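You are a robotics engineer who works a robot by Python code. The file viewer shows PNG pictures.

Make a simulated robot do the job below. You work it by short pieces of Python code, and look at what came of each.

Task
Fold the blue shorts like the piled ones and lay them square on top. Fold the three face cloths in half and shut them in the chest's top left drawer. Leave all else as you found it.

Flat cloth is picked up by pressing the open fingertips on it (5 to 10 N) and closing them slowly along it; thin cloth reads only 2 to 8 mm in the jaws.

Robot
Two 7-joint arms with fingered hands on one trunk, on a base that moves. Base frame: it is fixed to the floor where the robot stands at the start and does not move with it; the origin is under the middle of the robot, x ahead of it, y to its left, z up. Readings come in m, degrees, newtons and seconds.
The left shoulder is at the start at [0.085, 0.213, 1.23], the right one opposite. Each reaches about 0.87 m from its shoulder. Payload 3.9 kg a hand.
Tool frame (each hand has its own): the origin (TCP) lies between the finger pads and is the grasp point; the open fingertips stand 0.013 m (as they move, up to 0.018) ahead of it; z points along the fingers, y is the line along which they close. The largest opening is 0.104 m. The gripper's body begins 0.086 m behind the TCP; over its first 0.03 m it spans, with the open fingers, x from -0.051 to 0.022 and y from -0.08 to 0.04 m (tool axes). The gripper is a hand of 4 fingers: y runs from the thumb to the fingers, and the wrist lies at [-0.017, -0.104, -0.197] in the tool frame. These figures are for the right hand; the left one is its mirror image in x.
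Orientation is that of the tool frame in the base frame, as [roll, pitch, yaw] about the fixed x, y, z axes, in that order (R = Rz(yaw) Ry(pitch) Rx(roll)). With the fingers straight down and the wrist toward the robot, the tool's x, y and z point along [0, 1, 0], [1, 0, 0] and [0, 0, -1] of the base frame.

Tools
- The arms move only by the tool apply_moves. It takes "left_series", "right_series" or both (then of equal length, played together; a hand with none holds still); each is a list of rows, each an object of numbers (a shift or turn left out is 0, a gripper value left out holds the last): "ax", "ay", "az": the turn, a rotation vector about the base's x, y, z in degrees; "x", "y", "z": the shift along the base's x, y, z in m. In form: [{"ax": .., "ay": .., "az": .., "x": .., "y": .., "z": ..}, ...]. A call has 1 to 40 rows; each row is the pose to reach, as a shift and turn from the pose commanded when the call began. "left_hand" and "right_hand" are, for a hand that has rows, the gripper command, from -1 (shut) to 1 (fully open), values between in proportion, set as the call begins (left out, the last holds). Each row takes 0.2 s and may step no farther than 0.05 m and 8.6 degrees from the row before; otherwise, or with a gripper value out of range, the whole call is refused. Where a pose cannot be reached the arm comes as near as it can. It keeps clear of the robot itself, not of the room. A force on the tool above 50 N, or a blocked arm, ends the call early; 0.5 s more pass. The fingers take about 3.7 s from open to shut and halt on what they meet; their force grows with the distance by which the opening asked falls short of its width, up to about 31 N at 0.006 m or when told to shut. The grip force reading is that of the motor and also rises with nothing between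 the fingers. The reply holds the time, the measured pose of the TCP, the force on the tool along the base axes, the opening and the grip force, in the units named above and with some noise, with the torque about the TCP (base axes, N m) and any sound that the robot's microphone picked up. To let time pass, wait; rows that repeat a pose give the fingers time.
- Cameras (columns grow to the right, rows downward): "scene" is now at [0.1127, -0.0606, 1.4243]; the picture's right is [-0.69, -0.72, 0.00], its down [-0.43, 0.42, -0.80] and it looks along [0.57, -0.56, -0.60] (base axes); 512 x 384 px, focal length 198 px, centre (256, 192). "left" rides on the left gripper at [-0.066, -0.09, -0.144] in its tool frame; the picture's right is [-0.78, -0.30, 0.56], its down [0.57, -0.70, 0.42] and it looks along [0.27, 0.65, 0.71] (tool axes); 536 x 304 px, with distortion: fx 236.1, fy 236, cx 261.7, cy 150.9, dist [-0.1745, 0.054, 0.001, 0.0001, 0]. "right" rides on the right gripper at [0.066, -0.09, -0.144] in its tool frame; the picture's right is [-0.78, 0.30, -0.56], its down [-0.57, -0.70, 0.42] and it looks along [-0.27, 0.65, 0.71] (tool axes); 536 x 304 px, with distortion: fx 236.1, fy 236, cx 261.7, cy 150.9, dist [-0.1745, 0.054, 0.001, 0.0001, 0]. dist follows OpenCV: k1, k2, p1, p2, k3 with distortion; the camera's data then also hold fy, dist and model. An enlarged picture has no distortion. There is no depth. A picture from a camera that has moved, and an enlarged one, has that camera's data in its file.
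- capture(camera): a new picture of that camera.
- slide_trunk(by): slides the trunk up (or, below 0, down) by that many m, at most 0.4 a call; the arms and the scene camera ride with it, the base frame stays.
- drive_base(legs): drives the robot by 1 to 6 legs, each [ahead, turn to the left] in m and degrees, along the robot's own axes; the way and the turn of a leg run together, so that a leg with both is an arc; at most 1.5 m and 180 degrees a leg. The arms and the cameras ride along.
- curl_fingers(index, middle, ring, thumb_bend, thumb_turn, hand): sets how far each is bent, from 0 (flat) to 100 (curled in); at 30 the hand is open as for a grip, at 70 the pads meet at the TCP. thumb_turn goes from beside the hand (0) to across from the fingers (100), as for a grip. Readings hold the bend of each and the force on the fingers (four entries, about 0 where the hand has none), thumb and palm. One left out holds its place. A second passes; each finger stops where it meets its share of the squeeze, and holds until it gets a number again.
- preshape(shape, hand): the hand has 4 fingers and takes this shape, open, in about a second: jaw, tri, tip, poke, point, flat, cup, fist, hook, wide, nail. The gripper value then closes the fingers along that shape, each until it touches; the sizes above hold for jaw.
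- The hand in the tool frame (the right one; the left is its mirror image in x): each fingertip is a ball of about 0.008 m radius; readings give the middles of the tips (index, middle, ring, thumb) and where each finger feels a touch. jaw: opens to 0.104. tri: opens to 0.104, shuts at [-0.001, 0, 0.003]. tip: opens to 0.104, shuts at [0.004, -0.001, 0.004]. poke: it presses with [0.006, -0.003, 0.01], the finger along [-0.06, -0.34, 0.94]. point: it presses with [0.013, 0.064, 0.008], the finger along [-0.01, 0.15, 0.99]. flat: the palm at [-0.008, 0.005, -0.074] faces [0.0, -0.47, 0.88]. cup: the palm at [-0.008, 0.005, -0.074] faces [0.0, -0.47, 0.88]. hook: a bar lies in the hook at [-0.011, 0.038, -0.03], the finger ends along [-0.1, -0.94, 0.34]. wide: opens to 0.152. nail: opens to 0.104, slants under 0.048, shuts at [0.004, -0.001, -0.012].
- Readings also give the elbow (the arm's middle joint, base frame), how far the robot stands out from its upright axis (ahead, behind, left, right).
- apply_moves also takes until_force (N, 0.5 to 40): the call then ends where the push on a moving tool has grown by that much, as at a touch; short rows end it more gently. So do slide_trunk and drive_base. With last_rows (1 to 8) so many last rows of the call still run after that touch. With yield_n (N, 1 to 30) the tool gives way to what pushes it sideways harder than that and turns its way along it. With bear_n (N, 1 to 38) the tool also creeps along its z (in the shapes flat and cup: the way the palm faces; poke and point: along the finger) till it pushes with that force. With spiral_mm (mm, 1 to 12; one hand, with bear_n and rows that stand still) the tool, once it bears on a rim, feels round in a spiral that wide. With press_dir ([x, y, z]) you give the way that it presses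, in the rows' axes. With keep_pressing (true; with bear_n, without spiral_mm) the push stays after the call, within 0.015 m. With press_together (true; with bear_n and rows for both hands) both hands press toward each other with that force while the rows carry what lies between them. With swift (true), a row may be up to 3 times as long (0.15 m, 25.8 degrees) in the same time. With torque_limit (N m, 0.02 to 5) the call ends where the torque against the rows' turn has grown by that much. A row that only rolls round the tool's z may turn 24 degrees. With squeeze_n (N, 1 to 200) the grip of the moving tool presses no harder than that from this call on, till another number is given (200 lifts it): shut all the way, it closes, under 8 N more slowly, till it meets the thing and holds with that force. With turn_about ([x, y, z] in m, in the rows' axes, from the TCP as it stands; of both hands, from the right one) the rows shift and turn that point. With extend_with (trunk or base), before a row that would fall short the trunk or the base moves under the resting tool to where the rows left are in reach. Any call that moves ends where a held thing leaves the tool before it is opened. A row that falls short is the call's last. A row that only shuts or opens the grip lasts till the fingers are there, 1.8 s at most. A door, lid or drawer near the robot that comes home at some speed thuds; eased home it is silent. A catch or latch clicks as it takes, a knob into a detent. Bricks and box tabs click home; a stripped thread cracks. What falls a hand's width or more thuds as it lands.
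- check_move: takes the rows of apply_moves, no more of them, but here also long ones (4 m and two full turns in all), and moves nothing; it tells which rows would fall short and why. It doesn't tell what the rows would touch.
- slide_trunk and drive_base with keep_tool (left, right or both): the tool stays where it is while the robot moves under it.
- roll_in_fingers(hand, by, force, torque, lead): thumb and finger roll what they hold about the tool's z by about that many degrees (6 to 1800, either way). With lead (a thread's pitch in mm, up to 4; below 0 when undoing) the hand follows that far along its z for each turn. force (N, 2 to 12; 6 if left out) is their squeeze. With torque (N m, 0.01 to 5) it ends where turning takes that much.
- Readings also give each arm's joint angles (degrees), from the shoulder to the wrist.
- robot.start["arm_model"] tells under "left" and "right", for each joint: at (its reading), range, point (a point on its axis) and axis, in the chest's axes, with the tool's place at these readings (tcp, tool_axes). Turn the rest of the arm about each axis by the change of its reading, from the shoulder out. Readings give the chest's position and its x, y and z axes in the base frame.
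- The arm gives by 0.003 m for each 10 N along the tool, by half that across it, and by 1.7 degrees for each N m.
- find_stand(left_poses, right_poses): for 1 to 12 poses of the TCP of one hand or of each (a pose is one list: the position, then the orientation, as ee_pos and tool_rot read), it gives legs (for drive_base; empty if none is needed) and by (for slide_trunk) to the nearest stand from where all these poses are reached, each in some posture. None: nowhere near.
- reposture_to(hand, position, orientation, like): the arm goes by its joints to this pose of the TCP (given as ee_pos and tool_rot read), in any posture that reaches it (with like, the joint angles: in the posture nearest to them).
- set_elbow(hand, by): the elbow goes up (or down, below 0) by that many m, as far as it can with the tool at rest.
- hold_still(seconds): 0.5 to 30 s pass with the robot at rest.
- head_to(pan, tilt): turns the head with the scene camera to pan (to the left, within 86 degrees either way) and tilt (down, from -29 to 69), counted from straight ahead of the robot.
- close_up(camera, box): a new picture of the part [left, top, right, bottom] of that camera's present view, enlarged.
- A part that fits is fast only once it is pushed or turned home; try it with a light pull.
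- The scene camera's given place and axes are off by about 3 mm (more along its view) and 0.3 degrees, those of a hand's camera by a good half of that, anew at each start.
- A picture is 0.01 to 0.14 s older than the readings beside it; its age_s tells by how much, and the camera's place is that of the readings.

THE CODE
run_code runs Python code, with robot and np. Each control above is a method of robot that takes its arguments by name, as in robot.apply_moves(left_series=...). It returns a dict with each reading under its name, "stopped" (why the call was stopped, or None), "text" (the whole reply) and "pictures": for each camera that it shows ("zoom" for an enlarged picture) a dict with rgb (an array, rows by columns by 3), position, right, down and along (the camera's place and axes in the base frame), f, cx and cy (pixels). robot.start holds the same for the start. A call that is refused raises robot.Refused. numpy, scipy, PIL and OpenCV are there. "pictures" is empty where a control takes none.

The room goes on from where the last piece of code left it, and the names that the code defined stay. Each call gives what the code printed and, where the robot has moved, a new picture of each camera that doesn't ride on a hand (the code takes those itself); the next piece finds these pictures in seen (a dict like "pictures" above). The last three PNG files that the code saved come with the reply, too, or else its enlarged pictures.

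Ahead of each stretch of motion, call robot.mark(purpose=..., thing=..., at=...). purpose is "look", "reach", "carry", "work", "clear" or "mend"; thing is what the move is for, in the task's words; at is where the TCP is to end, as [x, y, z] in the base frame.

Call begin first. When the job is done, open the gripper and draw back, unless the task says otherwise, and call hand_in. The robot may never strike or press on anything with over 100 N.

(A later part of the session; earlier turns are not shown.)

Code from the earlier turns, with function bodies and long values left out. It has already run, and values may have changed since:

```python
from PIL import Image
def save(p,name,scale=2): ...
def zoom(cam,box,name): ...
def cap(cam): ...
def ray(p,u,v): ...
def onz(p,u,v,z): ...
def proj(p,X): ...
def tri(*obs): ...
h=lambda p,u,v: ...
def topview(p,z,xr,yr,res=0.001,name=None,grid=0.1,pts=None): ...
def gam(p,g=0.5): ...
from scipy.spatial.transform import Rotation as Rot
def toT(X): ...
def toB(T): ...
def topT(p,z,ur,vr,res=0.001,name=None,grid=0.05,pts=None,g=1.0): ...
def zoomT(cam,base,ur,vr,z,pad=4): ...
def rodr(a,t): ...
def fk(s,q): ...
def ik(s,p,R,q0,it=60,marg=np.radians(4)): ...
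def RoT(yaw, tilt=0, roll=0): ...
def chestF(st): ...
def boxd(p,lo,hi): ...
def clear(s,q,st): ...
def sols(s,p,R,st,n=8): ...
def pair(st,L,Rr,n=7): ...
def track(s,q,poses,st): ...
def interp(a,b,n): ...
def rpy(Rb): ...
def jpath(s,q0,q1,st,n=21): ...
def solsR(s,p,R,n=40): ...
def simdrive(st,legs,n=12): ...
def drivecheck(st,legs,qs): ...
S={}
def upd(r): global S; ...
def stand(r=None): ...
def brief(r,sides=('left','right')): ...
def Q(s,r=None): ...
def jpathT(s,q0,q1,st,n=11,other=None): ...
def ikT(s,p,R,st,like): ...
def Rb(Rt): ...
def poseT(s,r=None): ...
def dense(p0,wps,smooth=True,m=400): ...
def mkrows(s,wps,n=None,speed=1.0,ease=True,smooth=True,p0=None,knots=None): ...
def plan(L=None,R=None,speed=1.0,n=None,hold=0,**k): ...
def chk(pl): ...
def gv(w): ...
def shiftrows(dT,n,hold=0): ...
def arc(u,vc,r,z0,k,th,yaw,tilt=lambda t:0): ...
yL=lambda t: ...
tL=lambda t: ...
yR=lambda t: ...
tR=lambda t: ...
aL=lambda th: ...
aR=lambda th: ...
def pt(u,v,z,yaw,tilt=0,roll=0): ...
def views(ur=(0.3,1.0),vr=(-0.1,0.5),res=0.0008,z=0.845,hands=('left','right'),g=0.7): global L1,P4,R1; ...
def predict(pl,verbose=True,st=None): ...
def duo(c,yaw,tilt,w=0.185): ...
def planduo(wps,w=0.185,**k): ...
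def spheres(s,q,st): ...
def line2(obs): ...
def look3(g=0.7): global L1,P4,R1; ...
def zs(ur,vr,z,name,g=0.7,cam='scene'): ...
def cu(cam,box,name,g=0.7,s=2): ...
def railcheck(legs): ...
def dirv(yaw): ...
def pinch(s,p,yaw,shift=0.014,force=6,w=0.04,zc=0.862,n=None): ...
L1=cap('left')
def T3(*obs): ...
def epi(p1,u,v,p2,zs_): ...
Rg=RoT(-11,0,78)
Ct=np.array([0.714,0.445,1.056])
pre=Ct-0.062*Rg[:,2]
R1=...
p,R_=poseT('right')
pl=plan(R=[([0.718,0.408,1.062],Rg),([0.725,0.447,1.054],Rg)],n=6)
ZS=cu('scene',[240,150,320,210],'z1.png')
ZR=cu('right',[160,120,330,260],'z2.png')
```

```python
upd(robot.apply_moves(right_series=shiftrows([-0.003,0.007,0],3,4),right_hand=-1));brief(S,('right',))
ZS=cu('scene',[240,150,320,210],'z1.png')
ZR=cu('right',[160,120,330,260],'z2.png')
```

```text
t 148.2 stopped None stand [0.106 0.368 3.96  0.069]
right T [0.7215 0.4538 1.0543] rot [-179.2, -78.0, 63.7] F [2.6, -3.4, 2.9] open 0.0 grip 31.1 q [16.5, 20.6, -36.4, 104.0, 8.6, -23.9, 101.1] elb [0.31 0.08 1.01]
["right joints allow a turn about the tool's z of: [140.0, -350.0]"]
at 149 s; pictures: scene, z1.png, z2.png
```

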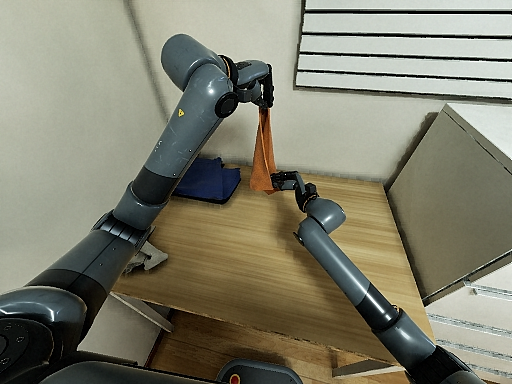

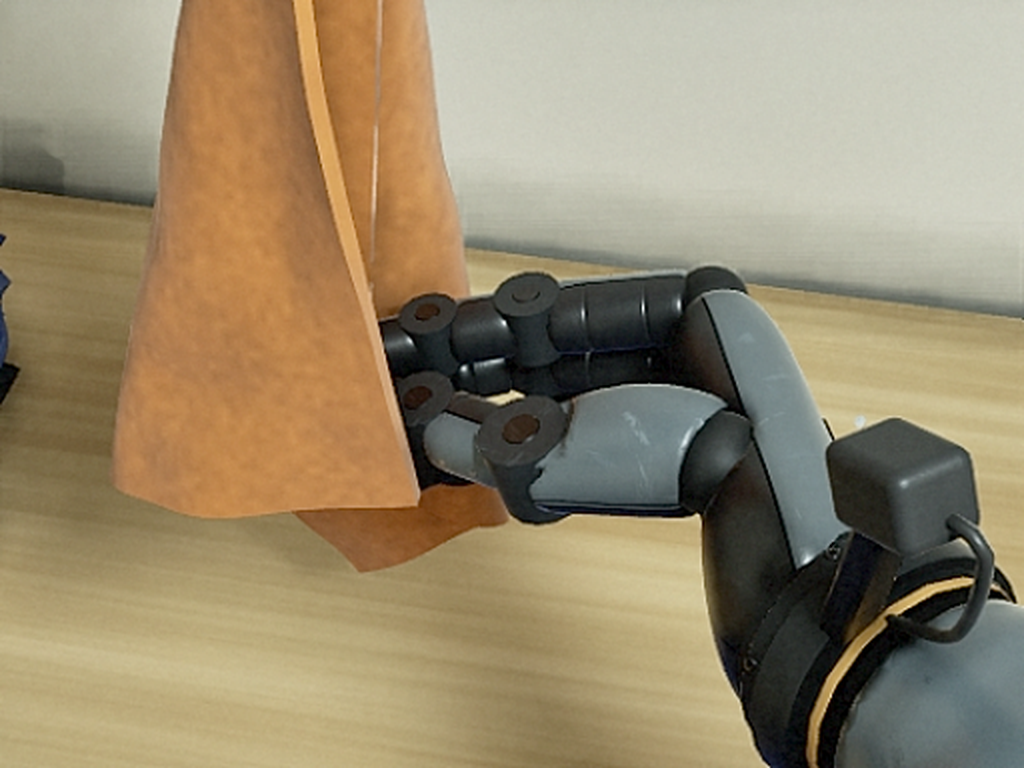

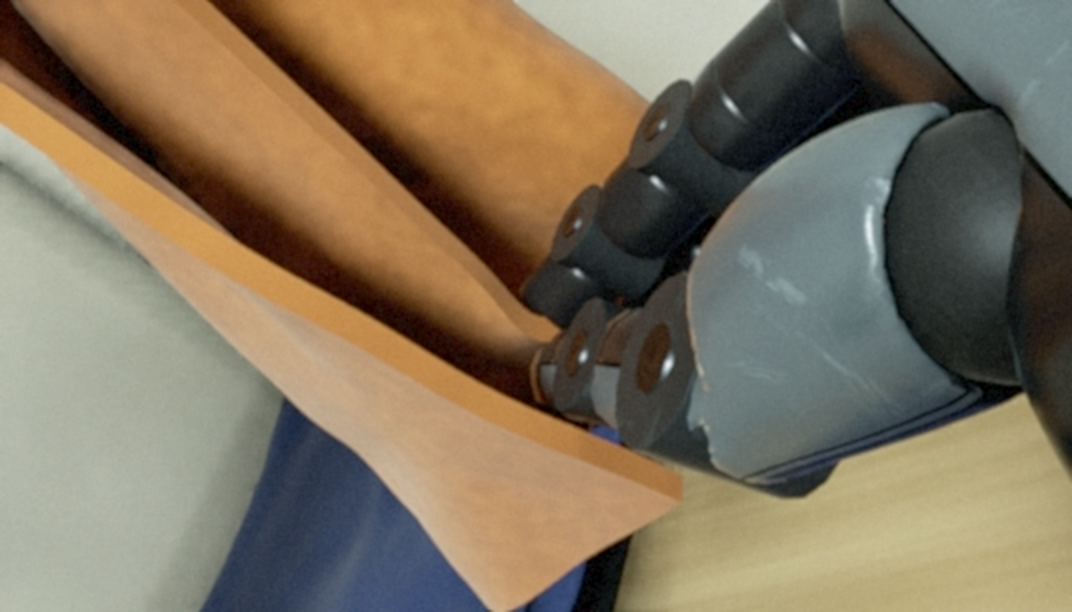

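```python
def slerpR(Ra,Rb_,t):return Rot.from_rotvec(Rot.from_matrix(Rb_@Ra.T).as_rotvec()*t).as_matrix()@Ra
def level(midT,RL,RR,d,n=18,yaw=0):
    pL,RL0=poseT('left');pR,RR0=poseT('right');m0=(pL+pR)/2;a0=(pL-pR);d0=np.linalg.norm(a0);a0/=d0;a1=dirv(yaw+90)
    ang=np.arccos(np.clip(a0@a1,-1,1));L=[];R=[]
    ts=np.linspace(0,1,7)[1:]
    for t in ts:
        a=(np.sin((1-t)*ang)*a0+np.sin(t*ang)*a1)/np.sin(ang);m=m0+(np.array(midT)-m0)*t
        dd=d0+(d-d0)*t-0.012*np.sin(np.pi*t)
        L.append((m+a*dd/2,slerpR(RL0,RL,t)));R.append((m-a*dd/2,slerpR(RR0,RR,t)))
    return plan(L=L,R=R,n=n,knots=ts)
pl=level([0.70,0.36,1.16],RoT(-10,20,-25),RoT(5,20,20),0.228)
predict(pl)
if chk(pl):
    robot.mark(purpose="work",thing="the orange face cloth: spread it by two corners",at=toB([.70,.246,1.16]).tolist())
    upd(robot.apply_moves(**pl));brief(S)
    look3();ZS=cu('scene',[210,110,380,240],'a.png')
```

```text
left end q [ 28.  24. -14. 122.  36. -75.  34.] elb [0.33 0.7  1.05] err 0.0 {'chest': 0.522, 'back': 0.285, 'left': 0.227, 'table': 0.15, 'body': 0.132}
right end q [ 33.  80. -34. 133.  39. -48.  77.] elb [ 0.32 -0.11  1.24] err 0.0 {'chest': 0.087, 'back': 0.294, 'left': 0.569, 'table': 0.117, 'body': 0.102}
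18 rows: every row is in reach
t 156.4 stopped None stand [0.106 0.368 3.96  0.07 ]
left T [0.6998 0.4742 1.1604] rot [158.0, 23.0, 56.7] F [0.5, -0.4, 0.0] open 0.0 grip 30.9 q [28.5, 24.3, -14.5, 122.3, 35.6, -74.5, 34.1] elb [0.33 0.7  1.05]
right T [0.6999 0.2464 1.1596] rot [158.6, -18.7, 87.9] F [0.2, -0.2, 0.1] open 0.0 grip 31.0 q [32.6, 80.2, -33.9, 132.8, 38.4, -47.8, 76.8] elb [ 0.32 -0.11  1.24]
["left joints allow a turn about the tool's z of: [210.0, -60.0]", "right joints allow a turn about the tool's z of: [110.0, -30.0]"]
at 159 s; pictures: scene, l.png, r.png, a.png
```

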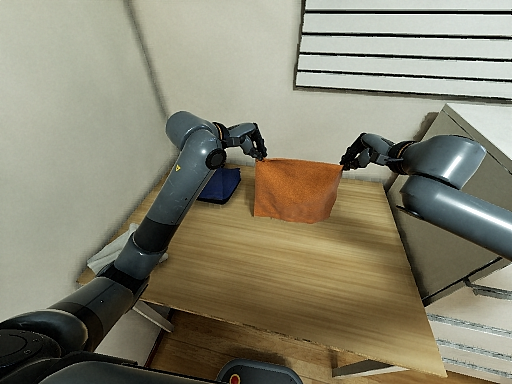

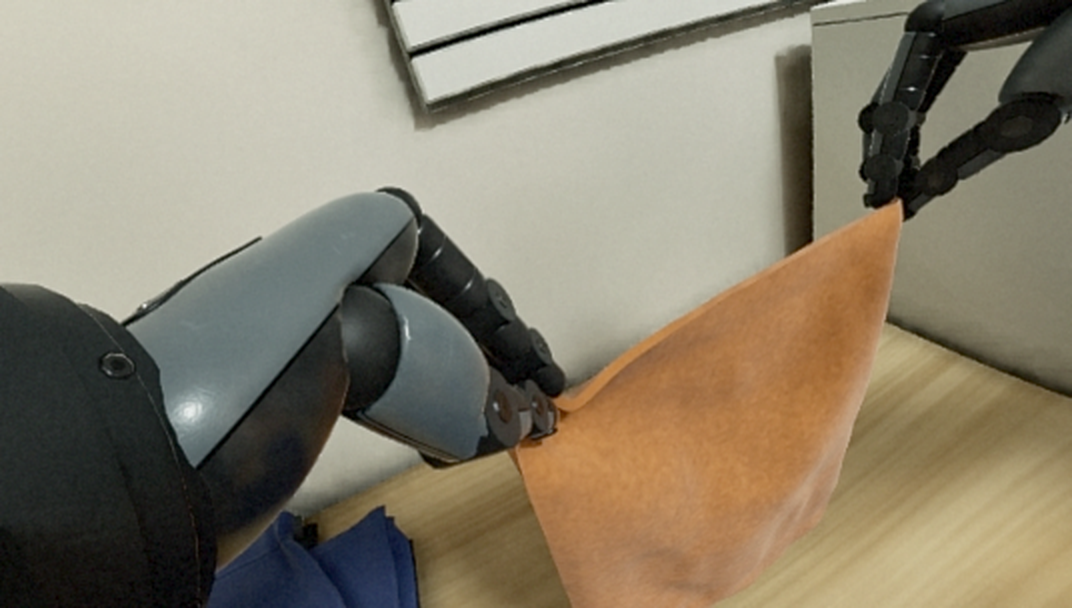

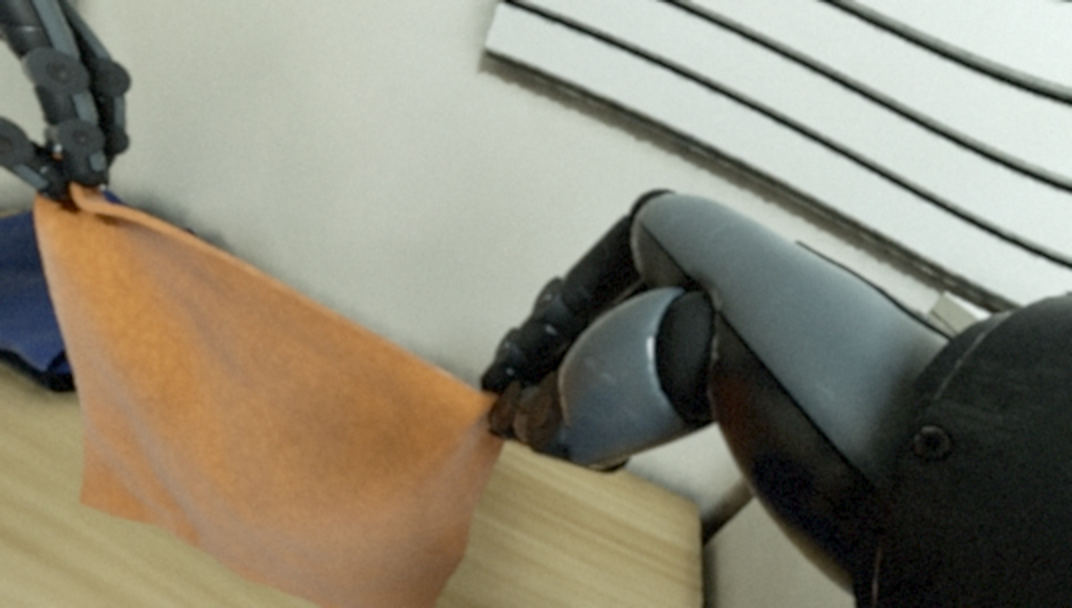

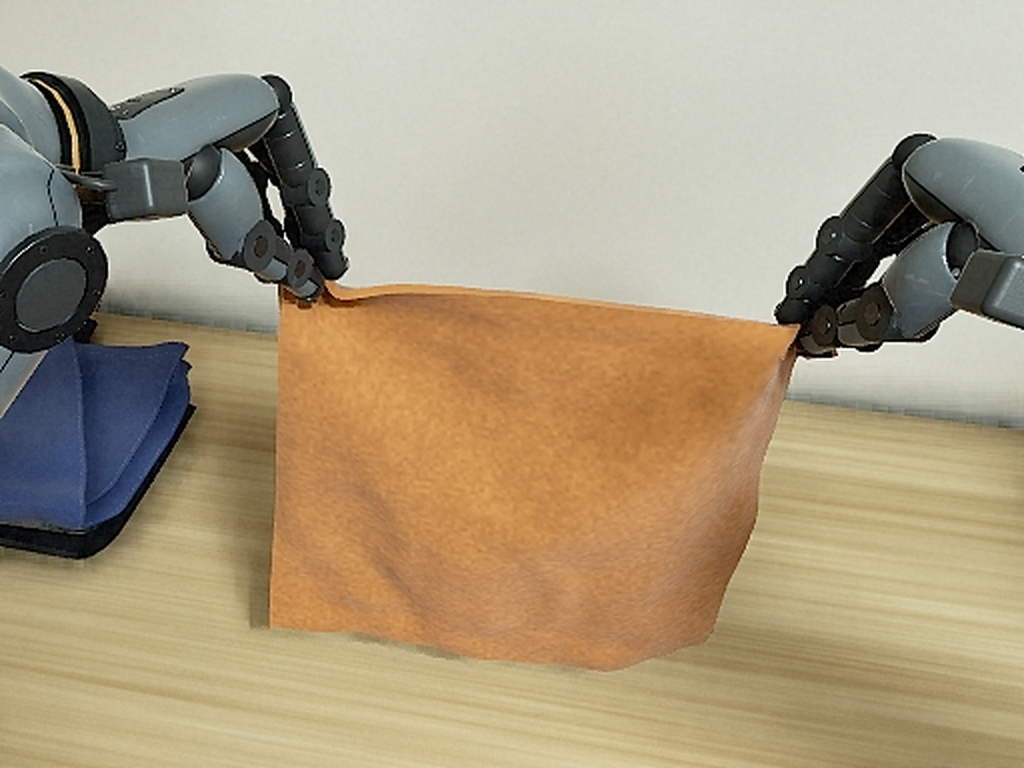

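```python
print('BL',T3((ZS,272,627),(R1,81,502)),'TL',T3((ZS,282,285),(R1,37,195)))
print('BR',T3((ZS,712,635),(L1,826,517)))
def two(c,w,tilt,rl=(-20,15),yw=(-8,3)):
    c=np.array(c,float)
    return (c+[0,w/2,0],RoT(yw[0],tilt,rl[0])),(c-[0,w/2,0],RoT(yw[1],tilt,rl[1]))
def plantwo(wps,w,rl=(-20,15),yw=(-8,3),**k):
    ps=[two(c,w,t,rl,yw) for c,t in wps];return plan(L=[p[0] for p in ps],R=[p[1] for p in ps],**k)
vc=0.31;u0=0.60;zT=0.842
wp=[([u0-0.01,vc,zT+0.285],15),([u0+0.02,vc,zT+0.245],12),([u0+0.075,vc,zT+0.195],10),([u0+0.13,vc,zT+0.14],10),([u0+0.10,vc,zT+0.11],18),([u0+0.055,vc,zT+0.07],26),([u0+0.01,vc,zT+0.028],30)]
pl=plantwo(wp,0.232);predict(pl);chk(pl)
```

```text
BL (array([0.6657, 0.4852, 0.9203]), [0.0, 0.0]) TL (array([0.6849, 0.4828, 1.1517]), [0.0046, 0.0046])
BR (array([0.7254, 0.239 , 0.876 ]), [0.0303, 0.0303])
left end q [-17.   3. -29. 111.   8. -27.   5.] elb [0.1  0.59 0.98] err 0.0 {'chest': 0.473, 'back': 0.28, 'left': 0.241, 'table': 0.069, 'body': -0.023}
right end q [-26. -16.  -0. 123.  29. -40. -32.] elb [0.1  0.23 1.  ] err 0.044 {'chest': 0.135, 'back': 0.283, 'left': 0.681, 'table': 0.073, 'body': -0.083}
13 rows: right hand would fall short: row 8, 9, 10, 11, 12, 13 (row 8: joint 1, 2 at its end (1 is at the shoulder); short by 0.012 m and 0.0 degrees; another posture of the arm reaches the last pose; with extend_with the robot looks for a place from which the rows are in reach)
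at 162 s; pictures: scene
```

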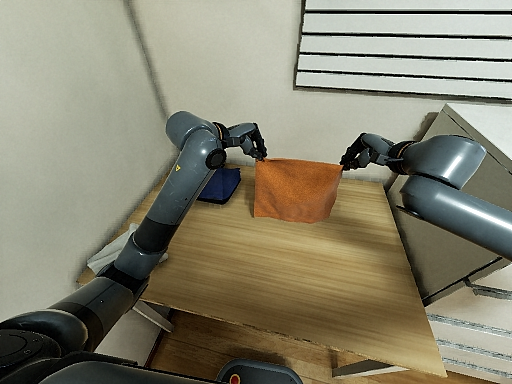

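```python
def foldwp(u0,vc,zT,Lh=0.245):
    k=Lh/0.245
    return [([u0,vc,zT+Lh+0.015],16),([u0+0.03*k,vc,zT+Lh-0.018],13),([u0+0.08*k,vc,zT+Lh-0.062*k],10),([u0+0.128*k,vc,zT+0.132*k],10),([u0+0.10*k,vc,zT+0.105*k],16),([u0+0.055*k,vc,zT+0.068*k],23),([u0+0.012,vc,zT+0.030],28)]
for u0,vc in ((0.68,0.34),(0.70,0.34)):
    pl=plantwo(foldwp(u0,vc,0.842),0.232,n=26);predict(pl);chk(pl)
```

```text
left end q [  2.  16. -30.  99.   9. -25.  26.] elb [0.19 0.66 0.99] err 0.0 {'chest': 0.503, 'back': 0.201, 'left': 0.241, 'table': 0.075, 'body': 0.053}
right end q [ -1.  41. -35. 101. -29. -23.  84.] elb [ 0.22 -0.03  1.04] err 0.0 {'chest': 0.052, 'back': 0.204, 'left': 0.739, 'table': 0.051, 'body': 0.139}
26 rows: every row is in reach
left end q [  6.  15. -29.  95.  11. -25.  25.] elb [0.21 0.66 0.99] err 0.0 {'chest': 0.503, 'back': 0.181, 'left': 0.243, 'table': 0.075, 'body': 0.061}
right end q [  2.  40. -35.  98. -26. -23.  81.] elb [ 0.24 -0.02  1.04] err 0.0 {'chest': 0.049, 'back': 0.184, 'left': 0.739, 'table': 0.052, 'body': 0.147}
26 rows: every row is in reach
at 163 s; pictures: scene
```

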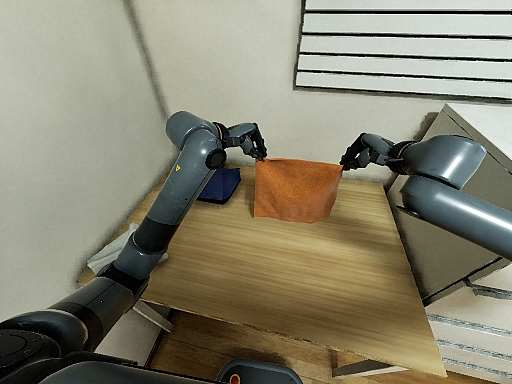

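```python
vc=0.355;u0=0.68
wp=foldwp(u0,vc,0.842)
pl=plantwo(wp[:4],0.232,n=16);predict(pl)
if chk(pl):
    robot.mark(purpose="work",thing="the orange face cloth: fold it in half",at=toB([u0+0.012,vc-0.116,0.872]).tolist())
    upd(robot.apply_moves(**pl));brief(S)
    Z=views((0.58,0.92),(0.15,0.56),0.0005,0.844)
```

```text
left end q [ 35.  19. -25.  84.  32. -56.  27.] elb [0.36 0.67 1.06] err 0.0 {'chest': 0.518, 'back': 0.2, 'left': 0.24, 'table': 0.138, 'body': 0.12}
right end q [ 41.  55. -53.  97.  33. -43.  65.] elb [ 0.39 -0.04  1.16] err 0.0 {'chest': 0.056, 'back': 0.203, 'left': 0.724, 'table': 0.212, 'body': 0.183}
16 rows: every row is in reach
t 166.6 stopped None stand [0.106 0.368 3.96  0.069]
left T [0.8077 0.4708 0.9738] rot [169.5, 20.0, 64.1] F [0.2, -1.2, 0.1] open 0.0 grip 31.0 q [35.5, 18.5, -24.9, 83.7, 32.4, -56.0, 26.6] elb [0.36 0.67 1.06]
right T [0.8081 0.2394 0.9741] rot [170.0, -14.6, 81.1] F [0.4, 0.7, 0.0] open 0.0 grip 31.5 q [41.0, 54.8, -52.3, 96.8, 33.7, -44.1, 64.5] elb [ 0.39 -0.04  1.15]
["left joints allow a turn about the tool's z of: [70.0, -110.0]", "right joints allow a turn about the tool's z of: [130.0, -30.0]"]
at 168 s; pictures: scene, l.png, r.png, t.png
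```

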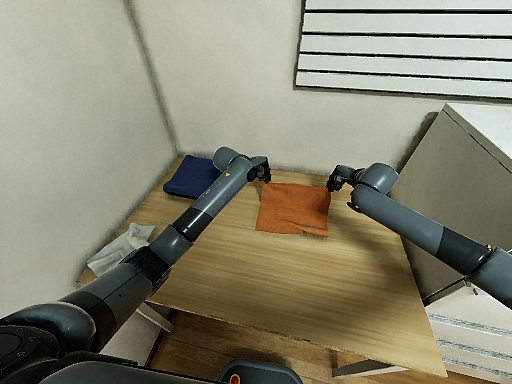

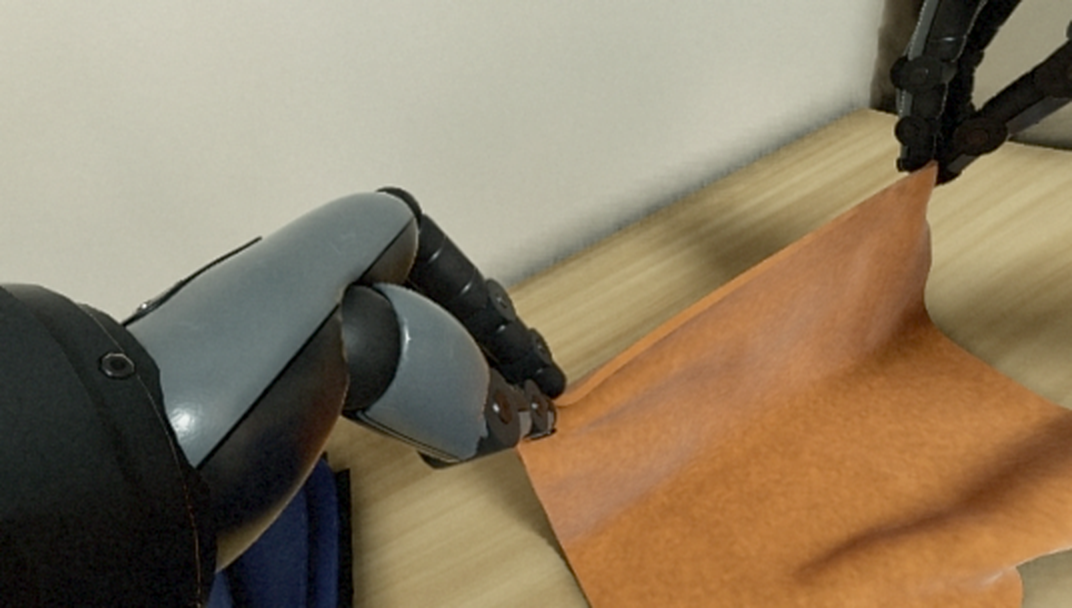

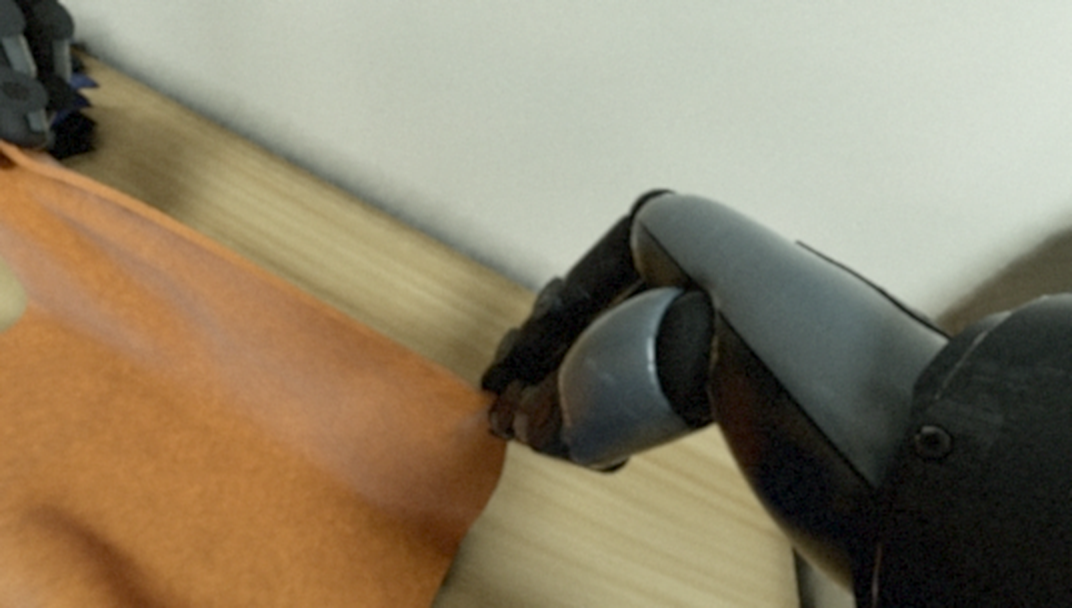

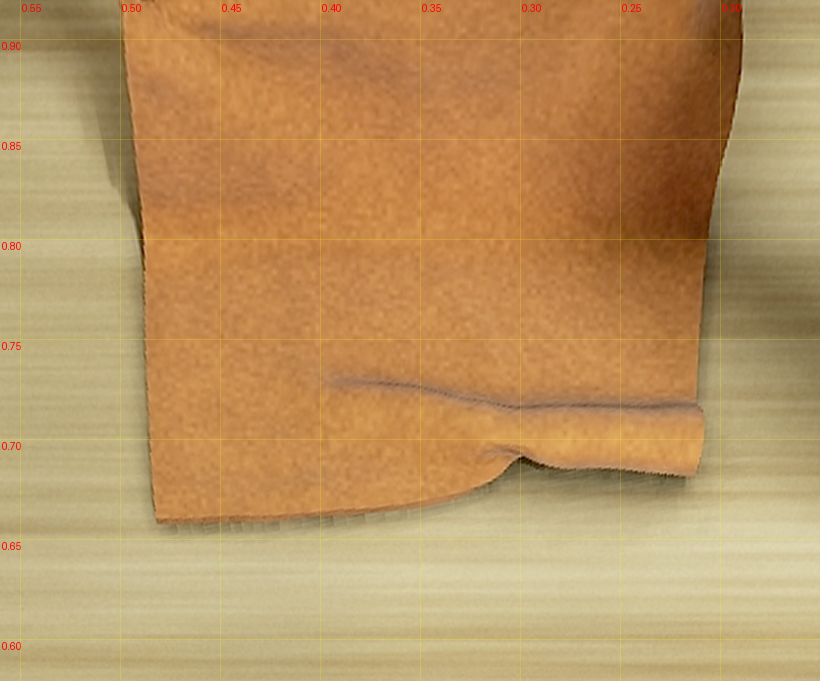

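```python
pl=plantwo([([0.885,vc,0.978],12)],0.230,n=6);predict(pl)
if chk(pl):
    robot.mark(purpose="mend",thing="the orange face cloth: roll out the tucked corner",at=toB([0.885,vc-0.115,0.978]).tolist())
    upd(robot.apply_moves(**pl));brief(S)
    Z=views((0.62,0.98),(0.15,0.56),0.0005,0.844,hands=('left',))
```

```text
left end q [ 51.  15. -25.  59.  40. -46.  18.] elb [0.41 0.63 1.11] err 0.0 {'chest': 0.517, 'back': 0.125, 'left': 0.281, 'table': 0.163, 'body': 0.126}
right end q [ 51.  46. -55.  77.  40. -38.  55.] elb [0.43 0.01 1.16] err 0.0 {'chest': 0.043, 'back': 0.128, 'left': 0.723, 'table': 0.213, 'body': 0.215}
6 rows: every row is in reach
t 173.1 stopped None stand [0.106 0.368 3.96  0.069]
left T [0.8851 0.4701 0.9774] rot [167.6, 19.5, 63.1] F [-0.5, -1.4, 0.0] open 0.0 grip 31.5 q [50.7, 14.6, -25.1, 58.4, 40.1, -46.6, 17.7] elb [0.41 0.63 1.11]
right T [0.8858 0.2392 0.978 ] rot [167.8, -14.9, 81.9] F [0.5, 0.9, 0.2] open 0.0 grip 31.1 q [51.3, 46.3, -55.9, 76.5, 41.3, -37.1, 55.4] elb [0.43 0.01 1.16]
["left joints allow a turn about the tool's z of: [30.0, -70.0]", "right joints allow a turn about the tool's z of: [90.0, -20.0]"]
at 174 s; pictures: scene, l.png, t.png
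```

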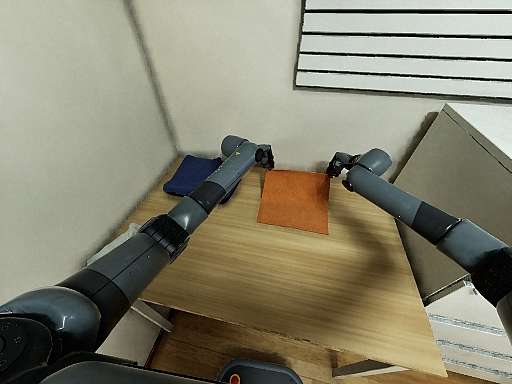

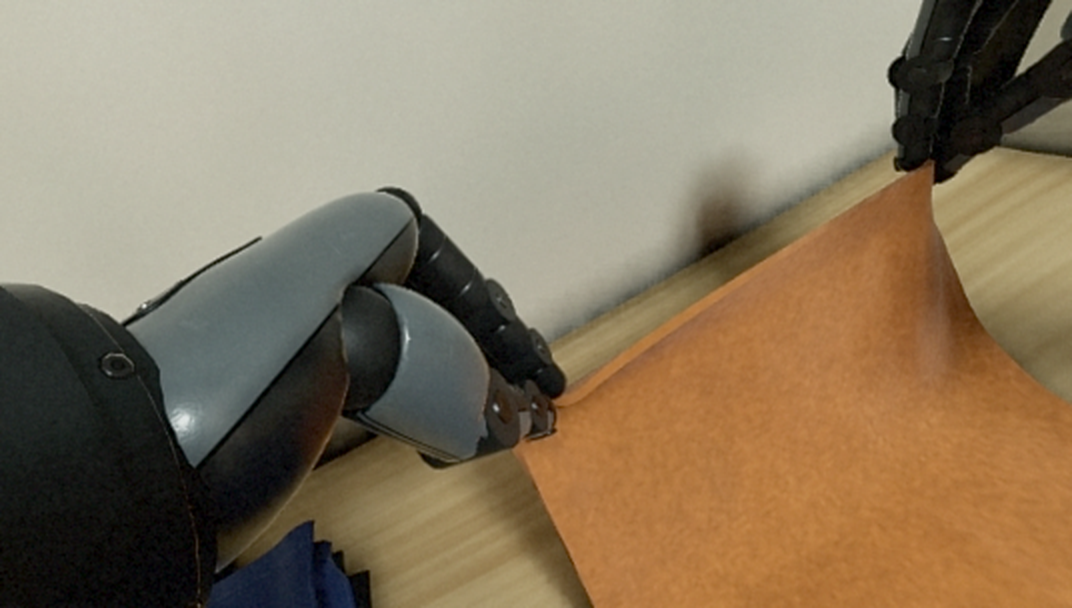

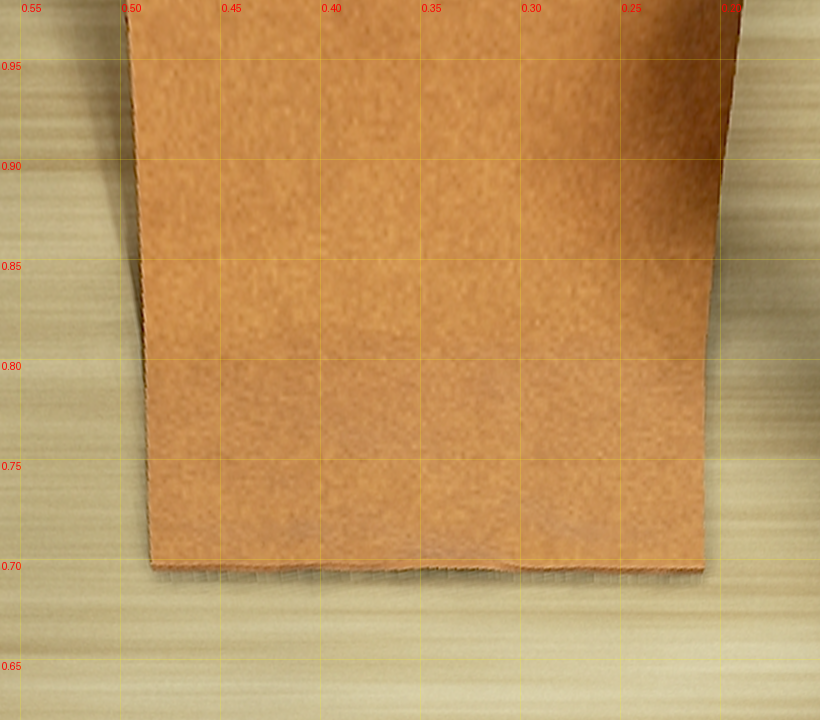

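```python
pl=plantwo([([0.84,vc-0.002,0.966],12),([0.80,vc-0.002,0.943],16),([0.755,vc-0.002,0.908],22),([0.714,vc-0.002,0.872],27)],0.230,n=12);predict(pl)
if chk(pl):
    robot.mark(purpose="work",thing="the orange face cloth: fold it in half",at=toB([0.714,vc-0.117,0.872]).tolist())
    upd(robot.apply_moves(**pl));brief(S)
    Z=views((0.6,0.92),(0.15,0.56),0.0005,0.848)
```

```text
left end q [  6.  16. -28.  96.  14. -27.  22.] elb [0.22 0.66 0.99] err 0.0 {'chest': 0.515, 'back': 0.136, 'left': 0.276, 'table': 0.077, 'body': 0.068}
right end q [  5.  41. -39.  98. -25. -26.  84.] elb [ 0.25 -0.02  1.04] err 0.0 {'chest': 0.042, 'back': 0.138, 'left': 0.725, 'table': 0.055, 'body': 0.148}
12 rows: every row is in reach
t 180.2 stopped None stand [0.106 0.368 3.96  0.07 ]
left T [0.7144 0.4675 0.8731] rot [151.1, 17.8, 58.6] F [0.1, -1.1, 0.2] open 0.0 grip 31.2 q [5.9, 15.4, -27.8, 95.8, 13.7, -26.3, 22.3] elb [0.21 0.66 0.99]
right T [0.7139 0.2389 0.872 ] rot [151.9, -13.4, 85.4] F [0.7, 0.1, 0.4] open 0.0 grip 31.1 q [4.2, 39.6, -37.3, 98.1, -25.3, -25.3, 81.8] elb [ 0.25 -0.02  1.03]
["left joints allow a turn about the tool's z of: [320.0, -20.0]", "right joints allow a turn about the tool's z of: [110.0, -320.0]"]
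at 182 s; pictures: scene, l.png, r.png, t.png
```

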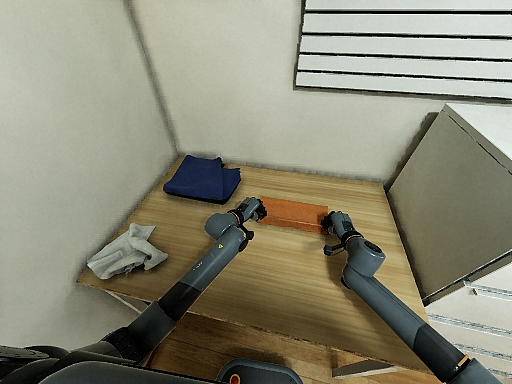

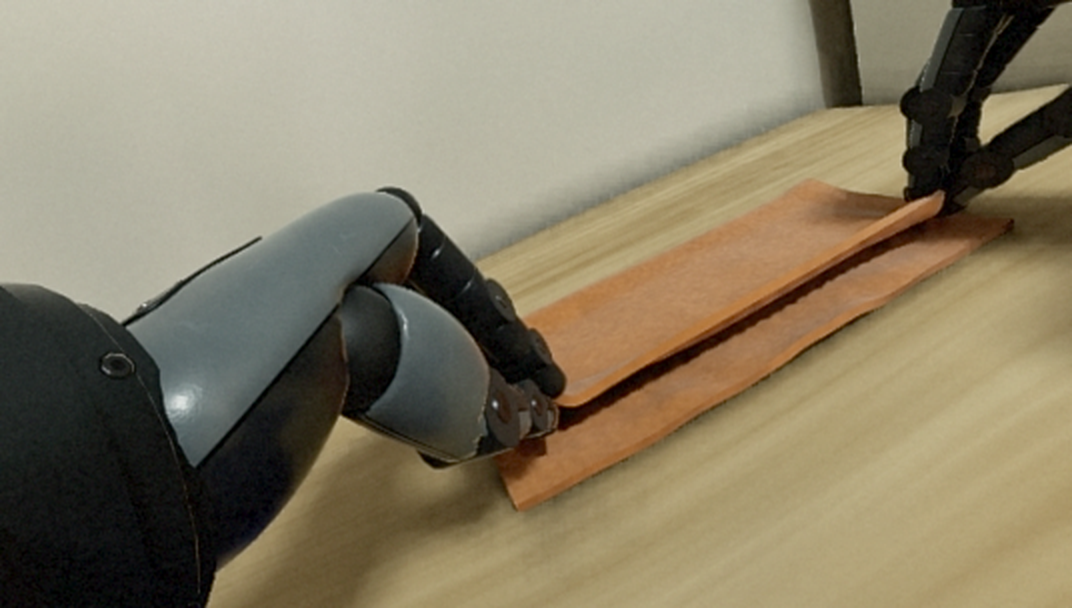

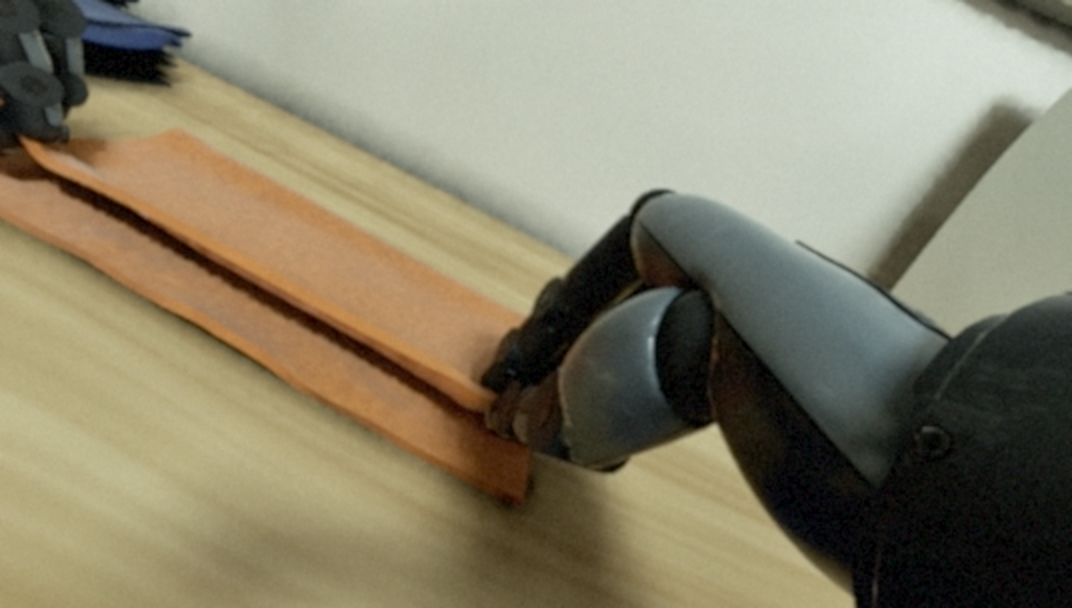

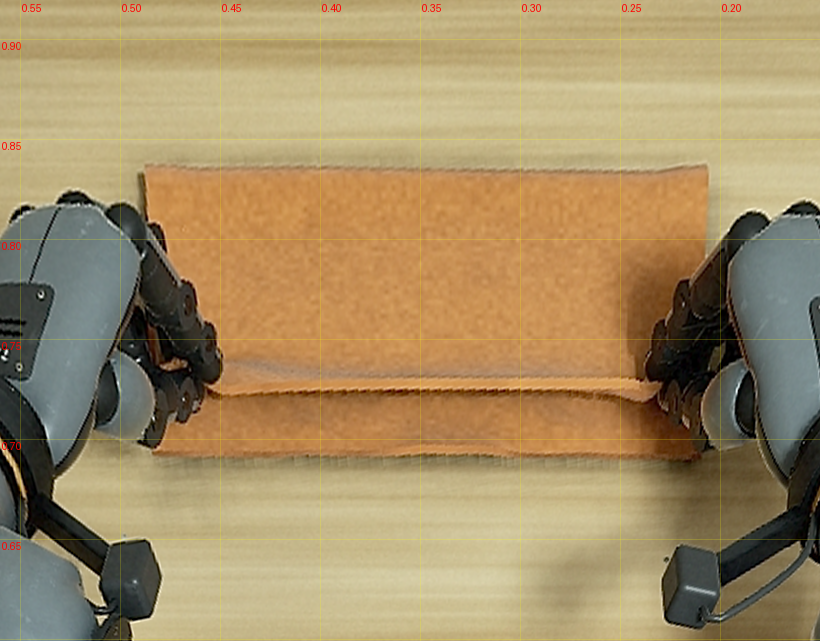

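```python
upd(robot.apply_moves(**plantwo([([0.708,vc-0.002,0.871],27)],0.230,n=1)))
robot.mark(purpose="clear",thing="the orange face cloth",at=toB([0.66,0.22,0.98]).tolist())
upd(robot.apply_moves(**plantwo([([0.686,vc-0.002,0.874],27)],0.232,n=7,ease=False),left_hand=gv(0.04),right_hand=gv(0.04)))
pl=plan(L=[pt(.665,.49,.91,-8,24,-18),pt(.62,.62,1.0,0,10,-5)],R=[pt(.665,.225,.91,3,26,14),pt(.64,.22,1.0,15,28,10)],n=8);predict(pl)
if chk(pl):
    upd(robot.apply_moves(**pl));brief(S)
    Z=views((0.6,0.92),(0.15,0.56),0.0005,0.848,hands=())
    Zw=zs((0.36,0.62),(0.72,1.01),0.86,'z1.png',g=0.8)
```

```text
left end q [  1.  31. -14. 131.  16. -75.  29.] elb [0.18 0.74 1.02] err 0.0 {'chest': 0.526, 'back': 0.343, 'left': 0.204, 'table': 0.096, 'body': 0.061}
right end q [ -2.  70. -33. 130.  -9. -30.  79.] elb [ 0.23 -0.11  1.15] err 0.0 {'chest': 0.134, 'back': 0.344, 'left': 0.732, 'table': 0.069, 'body': 0.138}
8 rows: every row is in reach
t 188.0 stopped None stand [0.106 0.368 3.961 0.069]
left T [0.6199 0.6194 1.0011] rot [169.6, 4.9, 74.3] F [0.2, -0.2, 0.1] open 0.0413 grip 0.1 q [0.7, 31.2, -13.7, 130.7, 16.6, -74.2, 28.9] elb [0.18 0.74 1.02]
right T [0.6398 0.2202 1.0001] rot [151.6, -8.6, 95.1] F [0.1, -0.2, 0.3] open 0.0406 grip 0.1 q [-2.2, 69.3, -32.7, 129.7, -9.0, -30.9, 78.7] elb [ 0.23 -0.11  1.15]
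["left joints allow a turn about the tool's z of: [230.0, -80.0]", "right joints allow a turn about the tool's z of: [100.0, -320.0]"]
at 188 s; pictures: scene, t.png, z1.png
```

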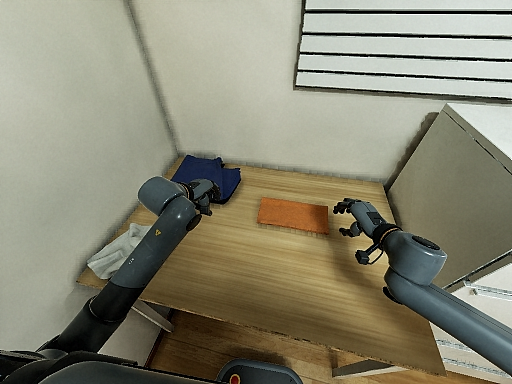

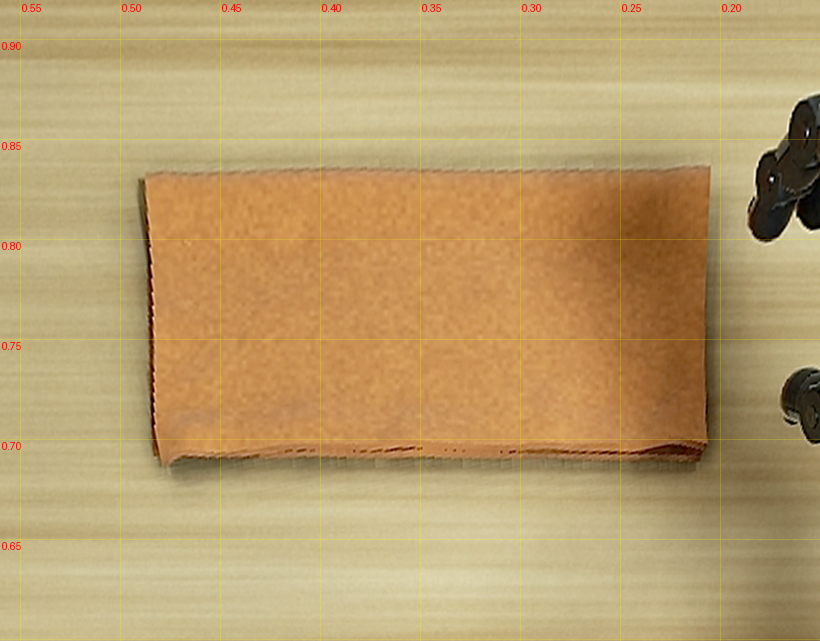

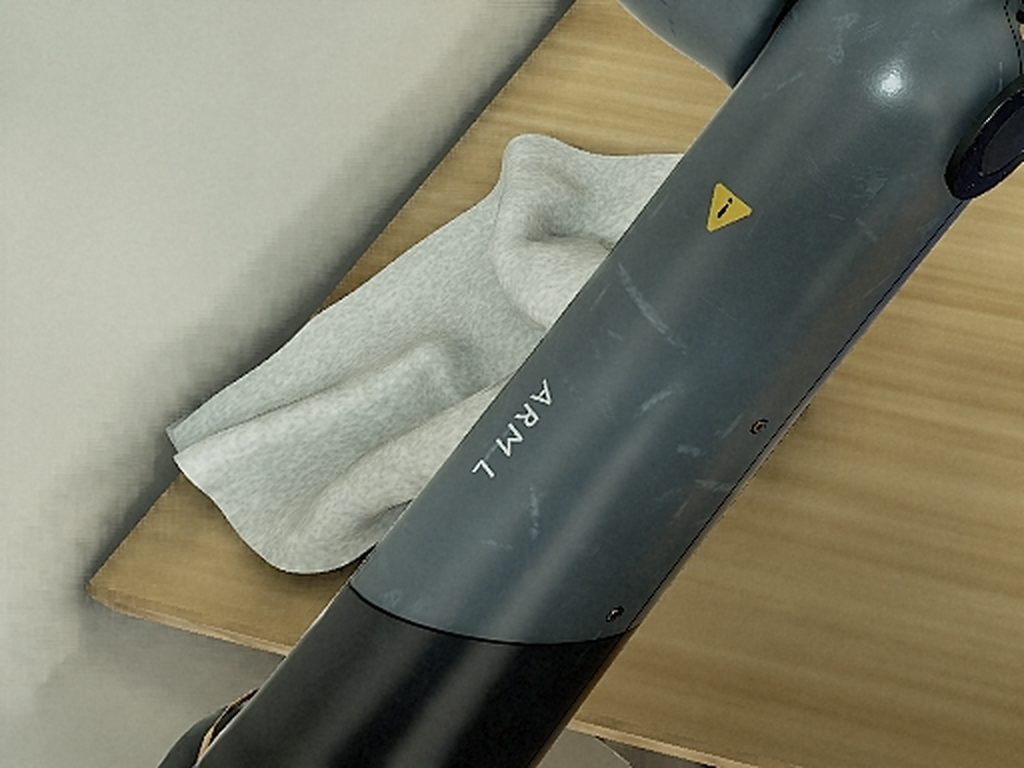

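```python
pl=plan(L=[pt(.60,.76,.98,50,4),pt(.582,.868,.925,105)])
predict(pl)
if chk(pl):
    robot.mark(purpose="reach",thing="the whitish face cloth's corner",at=toB([0.58,0.882,0.853]).tolist())
    upd(robot.apply_moves(**pl));brief(S,('left',))
    L1=cap('left');Image.fromarray(gam(L1,0.7)).resize((1072,608),Image.LANCZOS).save('l.png')
    Zw=zs((0.36,0.62),(0.72,1.01),0.86,'z1.png',g=0.8)
```

```text
left end q [  17.   19.    3.   89.  -20. -111.   90.] elb [0.27 0.69 1.01] err 0.0 {'chest': 0.614, 'back': 0.369, 'left': 0.086, 'table': 0.131, 'body': 0.101}
16 rows: every row is in reach
t 191.7 stopped None stand [0.106 0.368 3.96  0.069]
left T [0.5828 0.8679 0.9242] rot [-179.9, 0.1, -179.1] F [0.2, -0.3, 0.1] open 0.0413 grip 0.0 q [16.8, 19.3, 3.0, 89.3, -19.6, -110.9, 90.5] elb [0.27 0.69 1.02]
["left joints allow a turn about the tool's z of: [290.0, -100.0]"]
at 192 s; pictures: scene, l.png, z1.png
```

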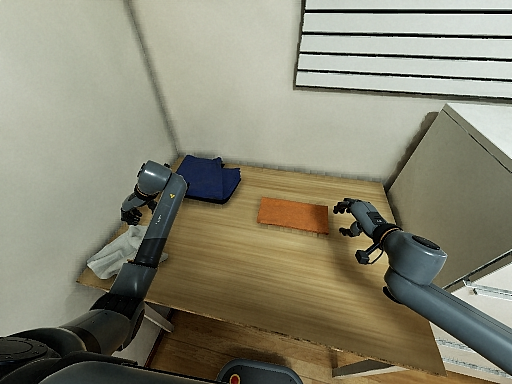

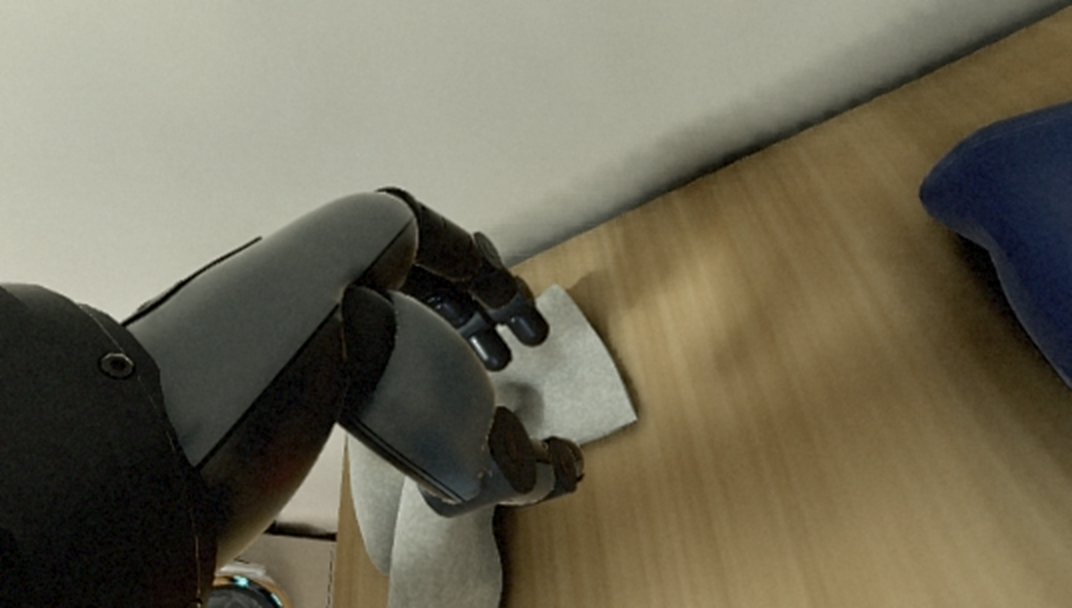

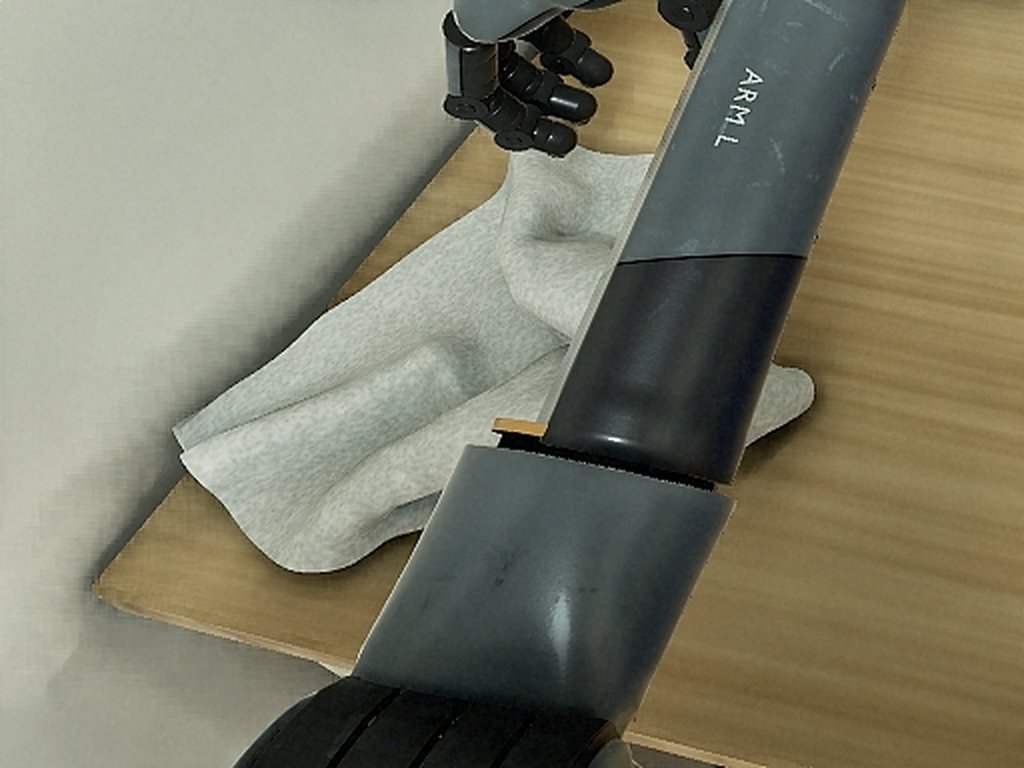

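```python
c=toT(onz(*h(L1,637,419),0.845));print(c,toT(onz(*h(L1,556,284),0.85)),toT(onz(*h(L1,585,444),0.845)))
p=c+np.array([-0.017,0.008,0]);print(p)
pinch('left',p,108,shift=0.012)
L1=cap('left');Image.fromarray(gam(L1,0.7)).resize((1072,608),Image.LANCZOS).save('l.png')
ZL=cu('left',[220,130,400,260],'z1.png')
```

```text
[0.5974 0.8744 0.845 ] [0.5659 0.9704 0.85  ] [0.5669 0.8692 0.845 ]
[0.5804 0.8824 0.845 ]
3 rows: every row is in reach
touch z 0.8541 [-0.5, 0.3, 3.0]
t 196.8 stopped None stand [0.106 0.367 3.949 0.069]
left T [0.5765 0.8936 0.854 ] rot [-180.0, 0.0, -176.5] F [-0.4, -0.8, 6.2] open 0.0 grip 31.0 q [15.2, 18.7, 4.0, 78.9, -19.4, -100.8, 95.8] elb [0.26 0.69 1.01]
["left joints allow a turn about the tool's z of: [220.0, -80.0]"]
at 197 s; pictures: scene, l.png, z1.png
```

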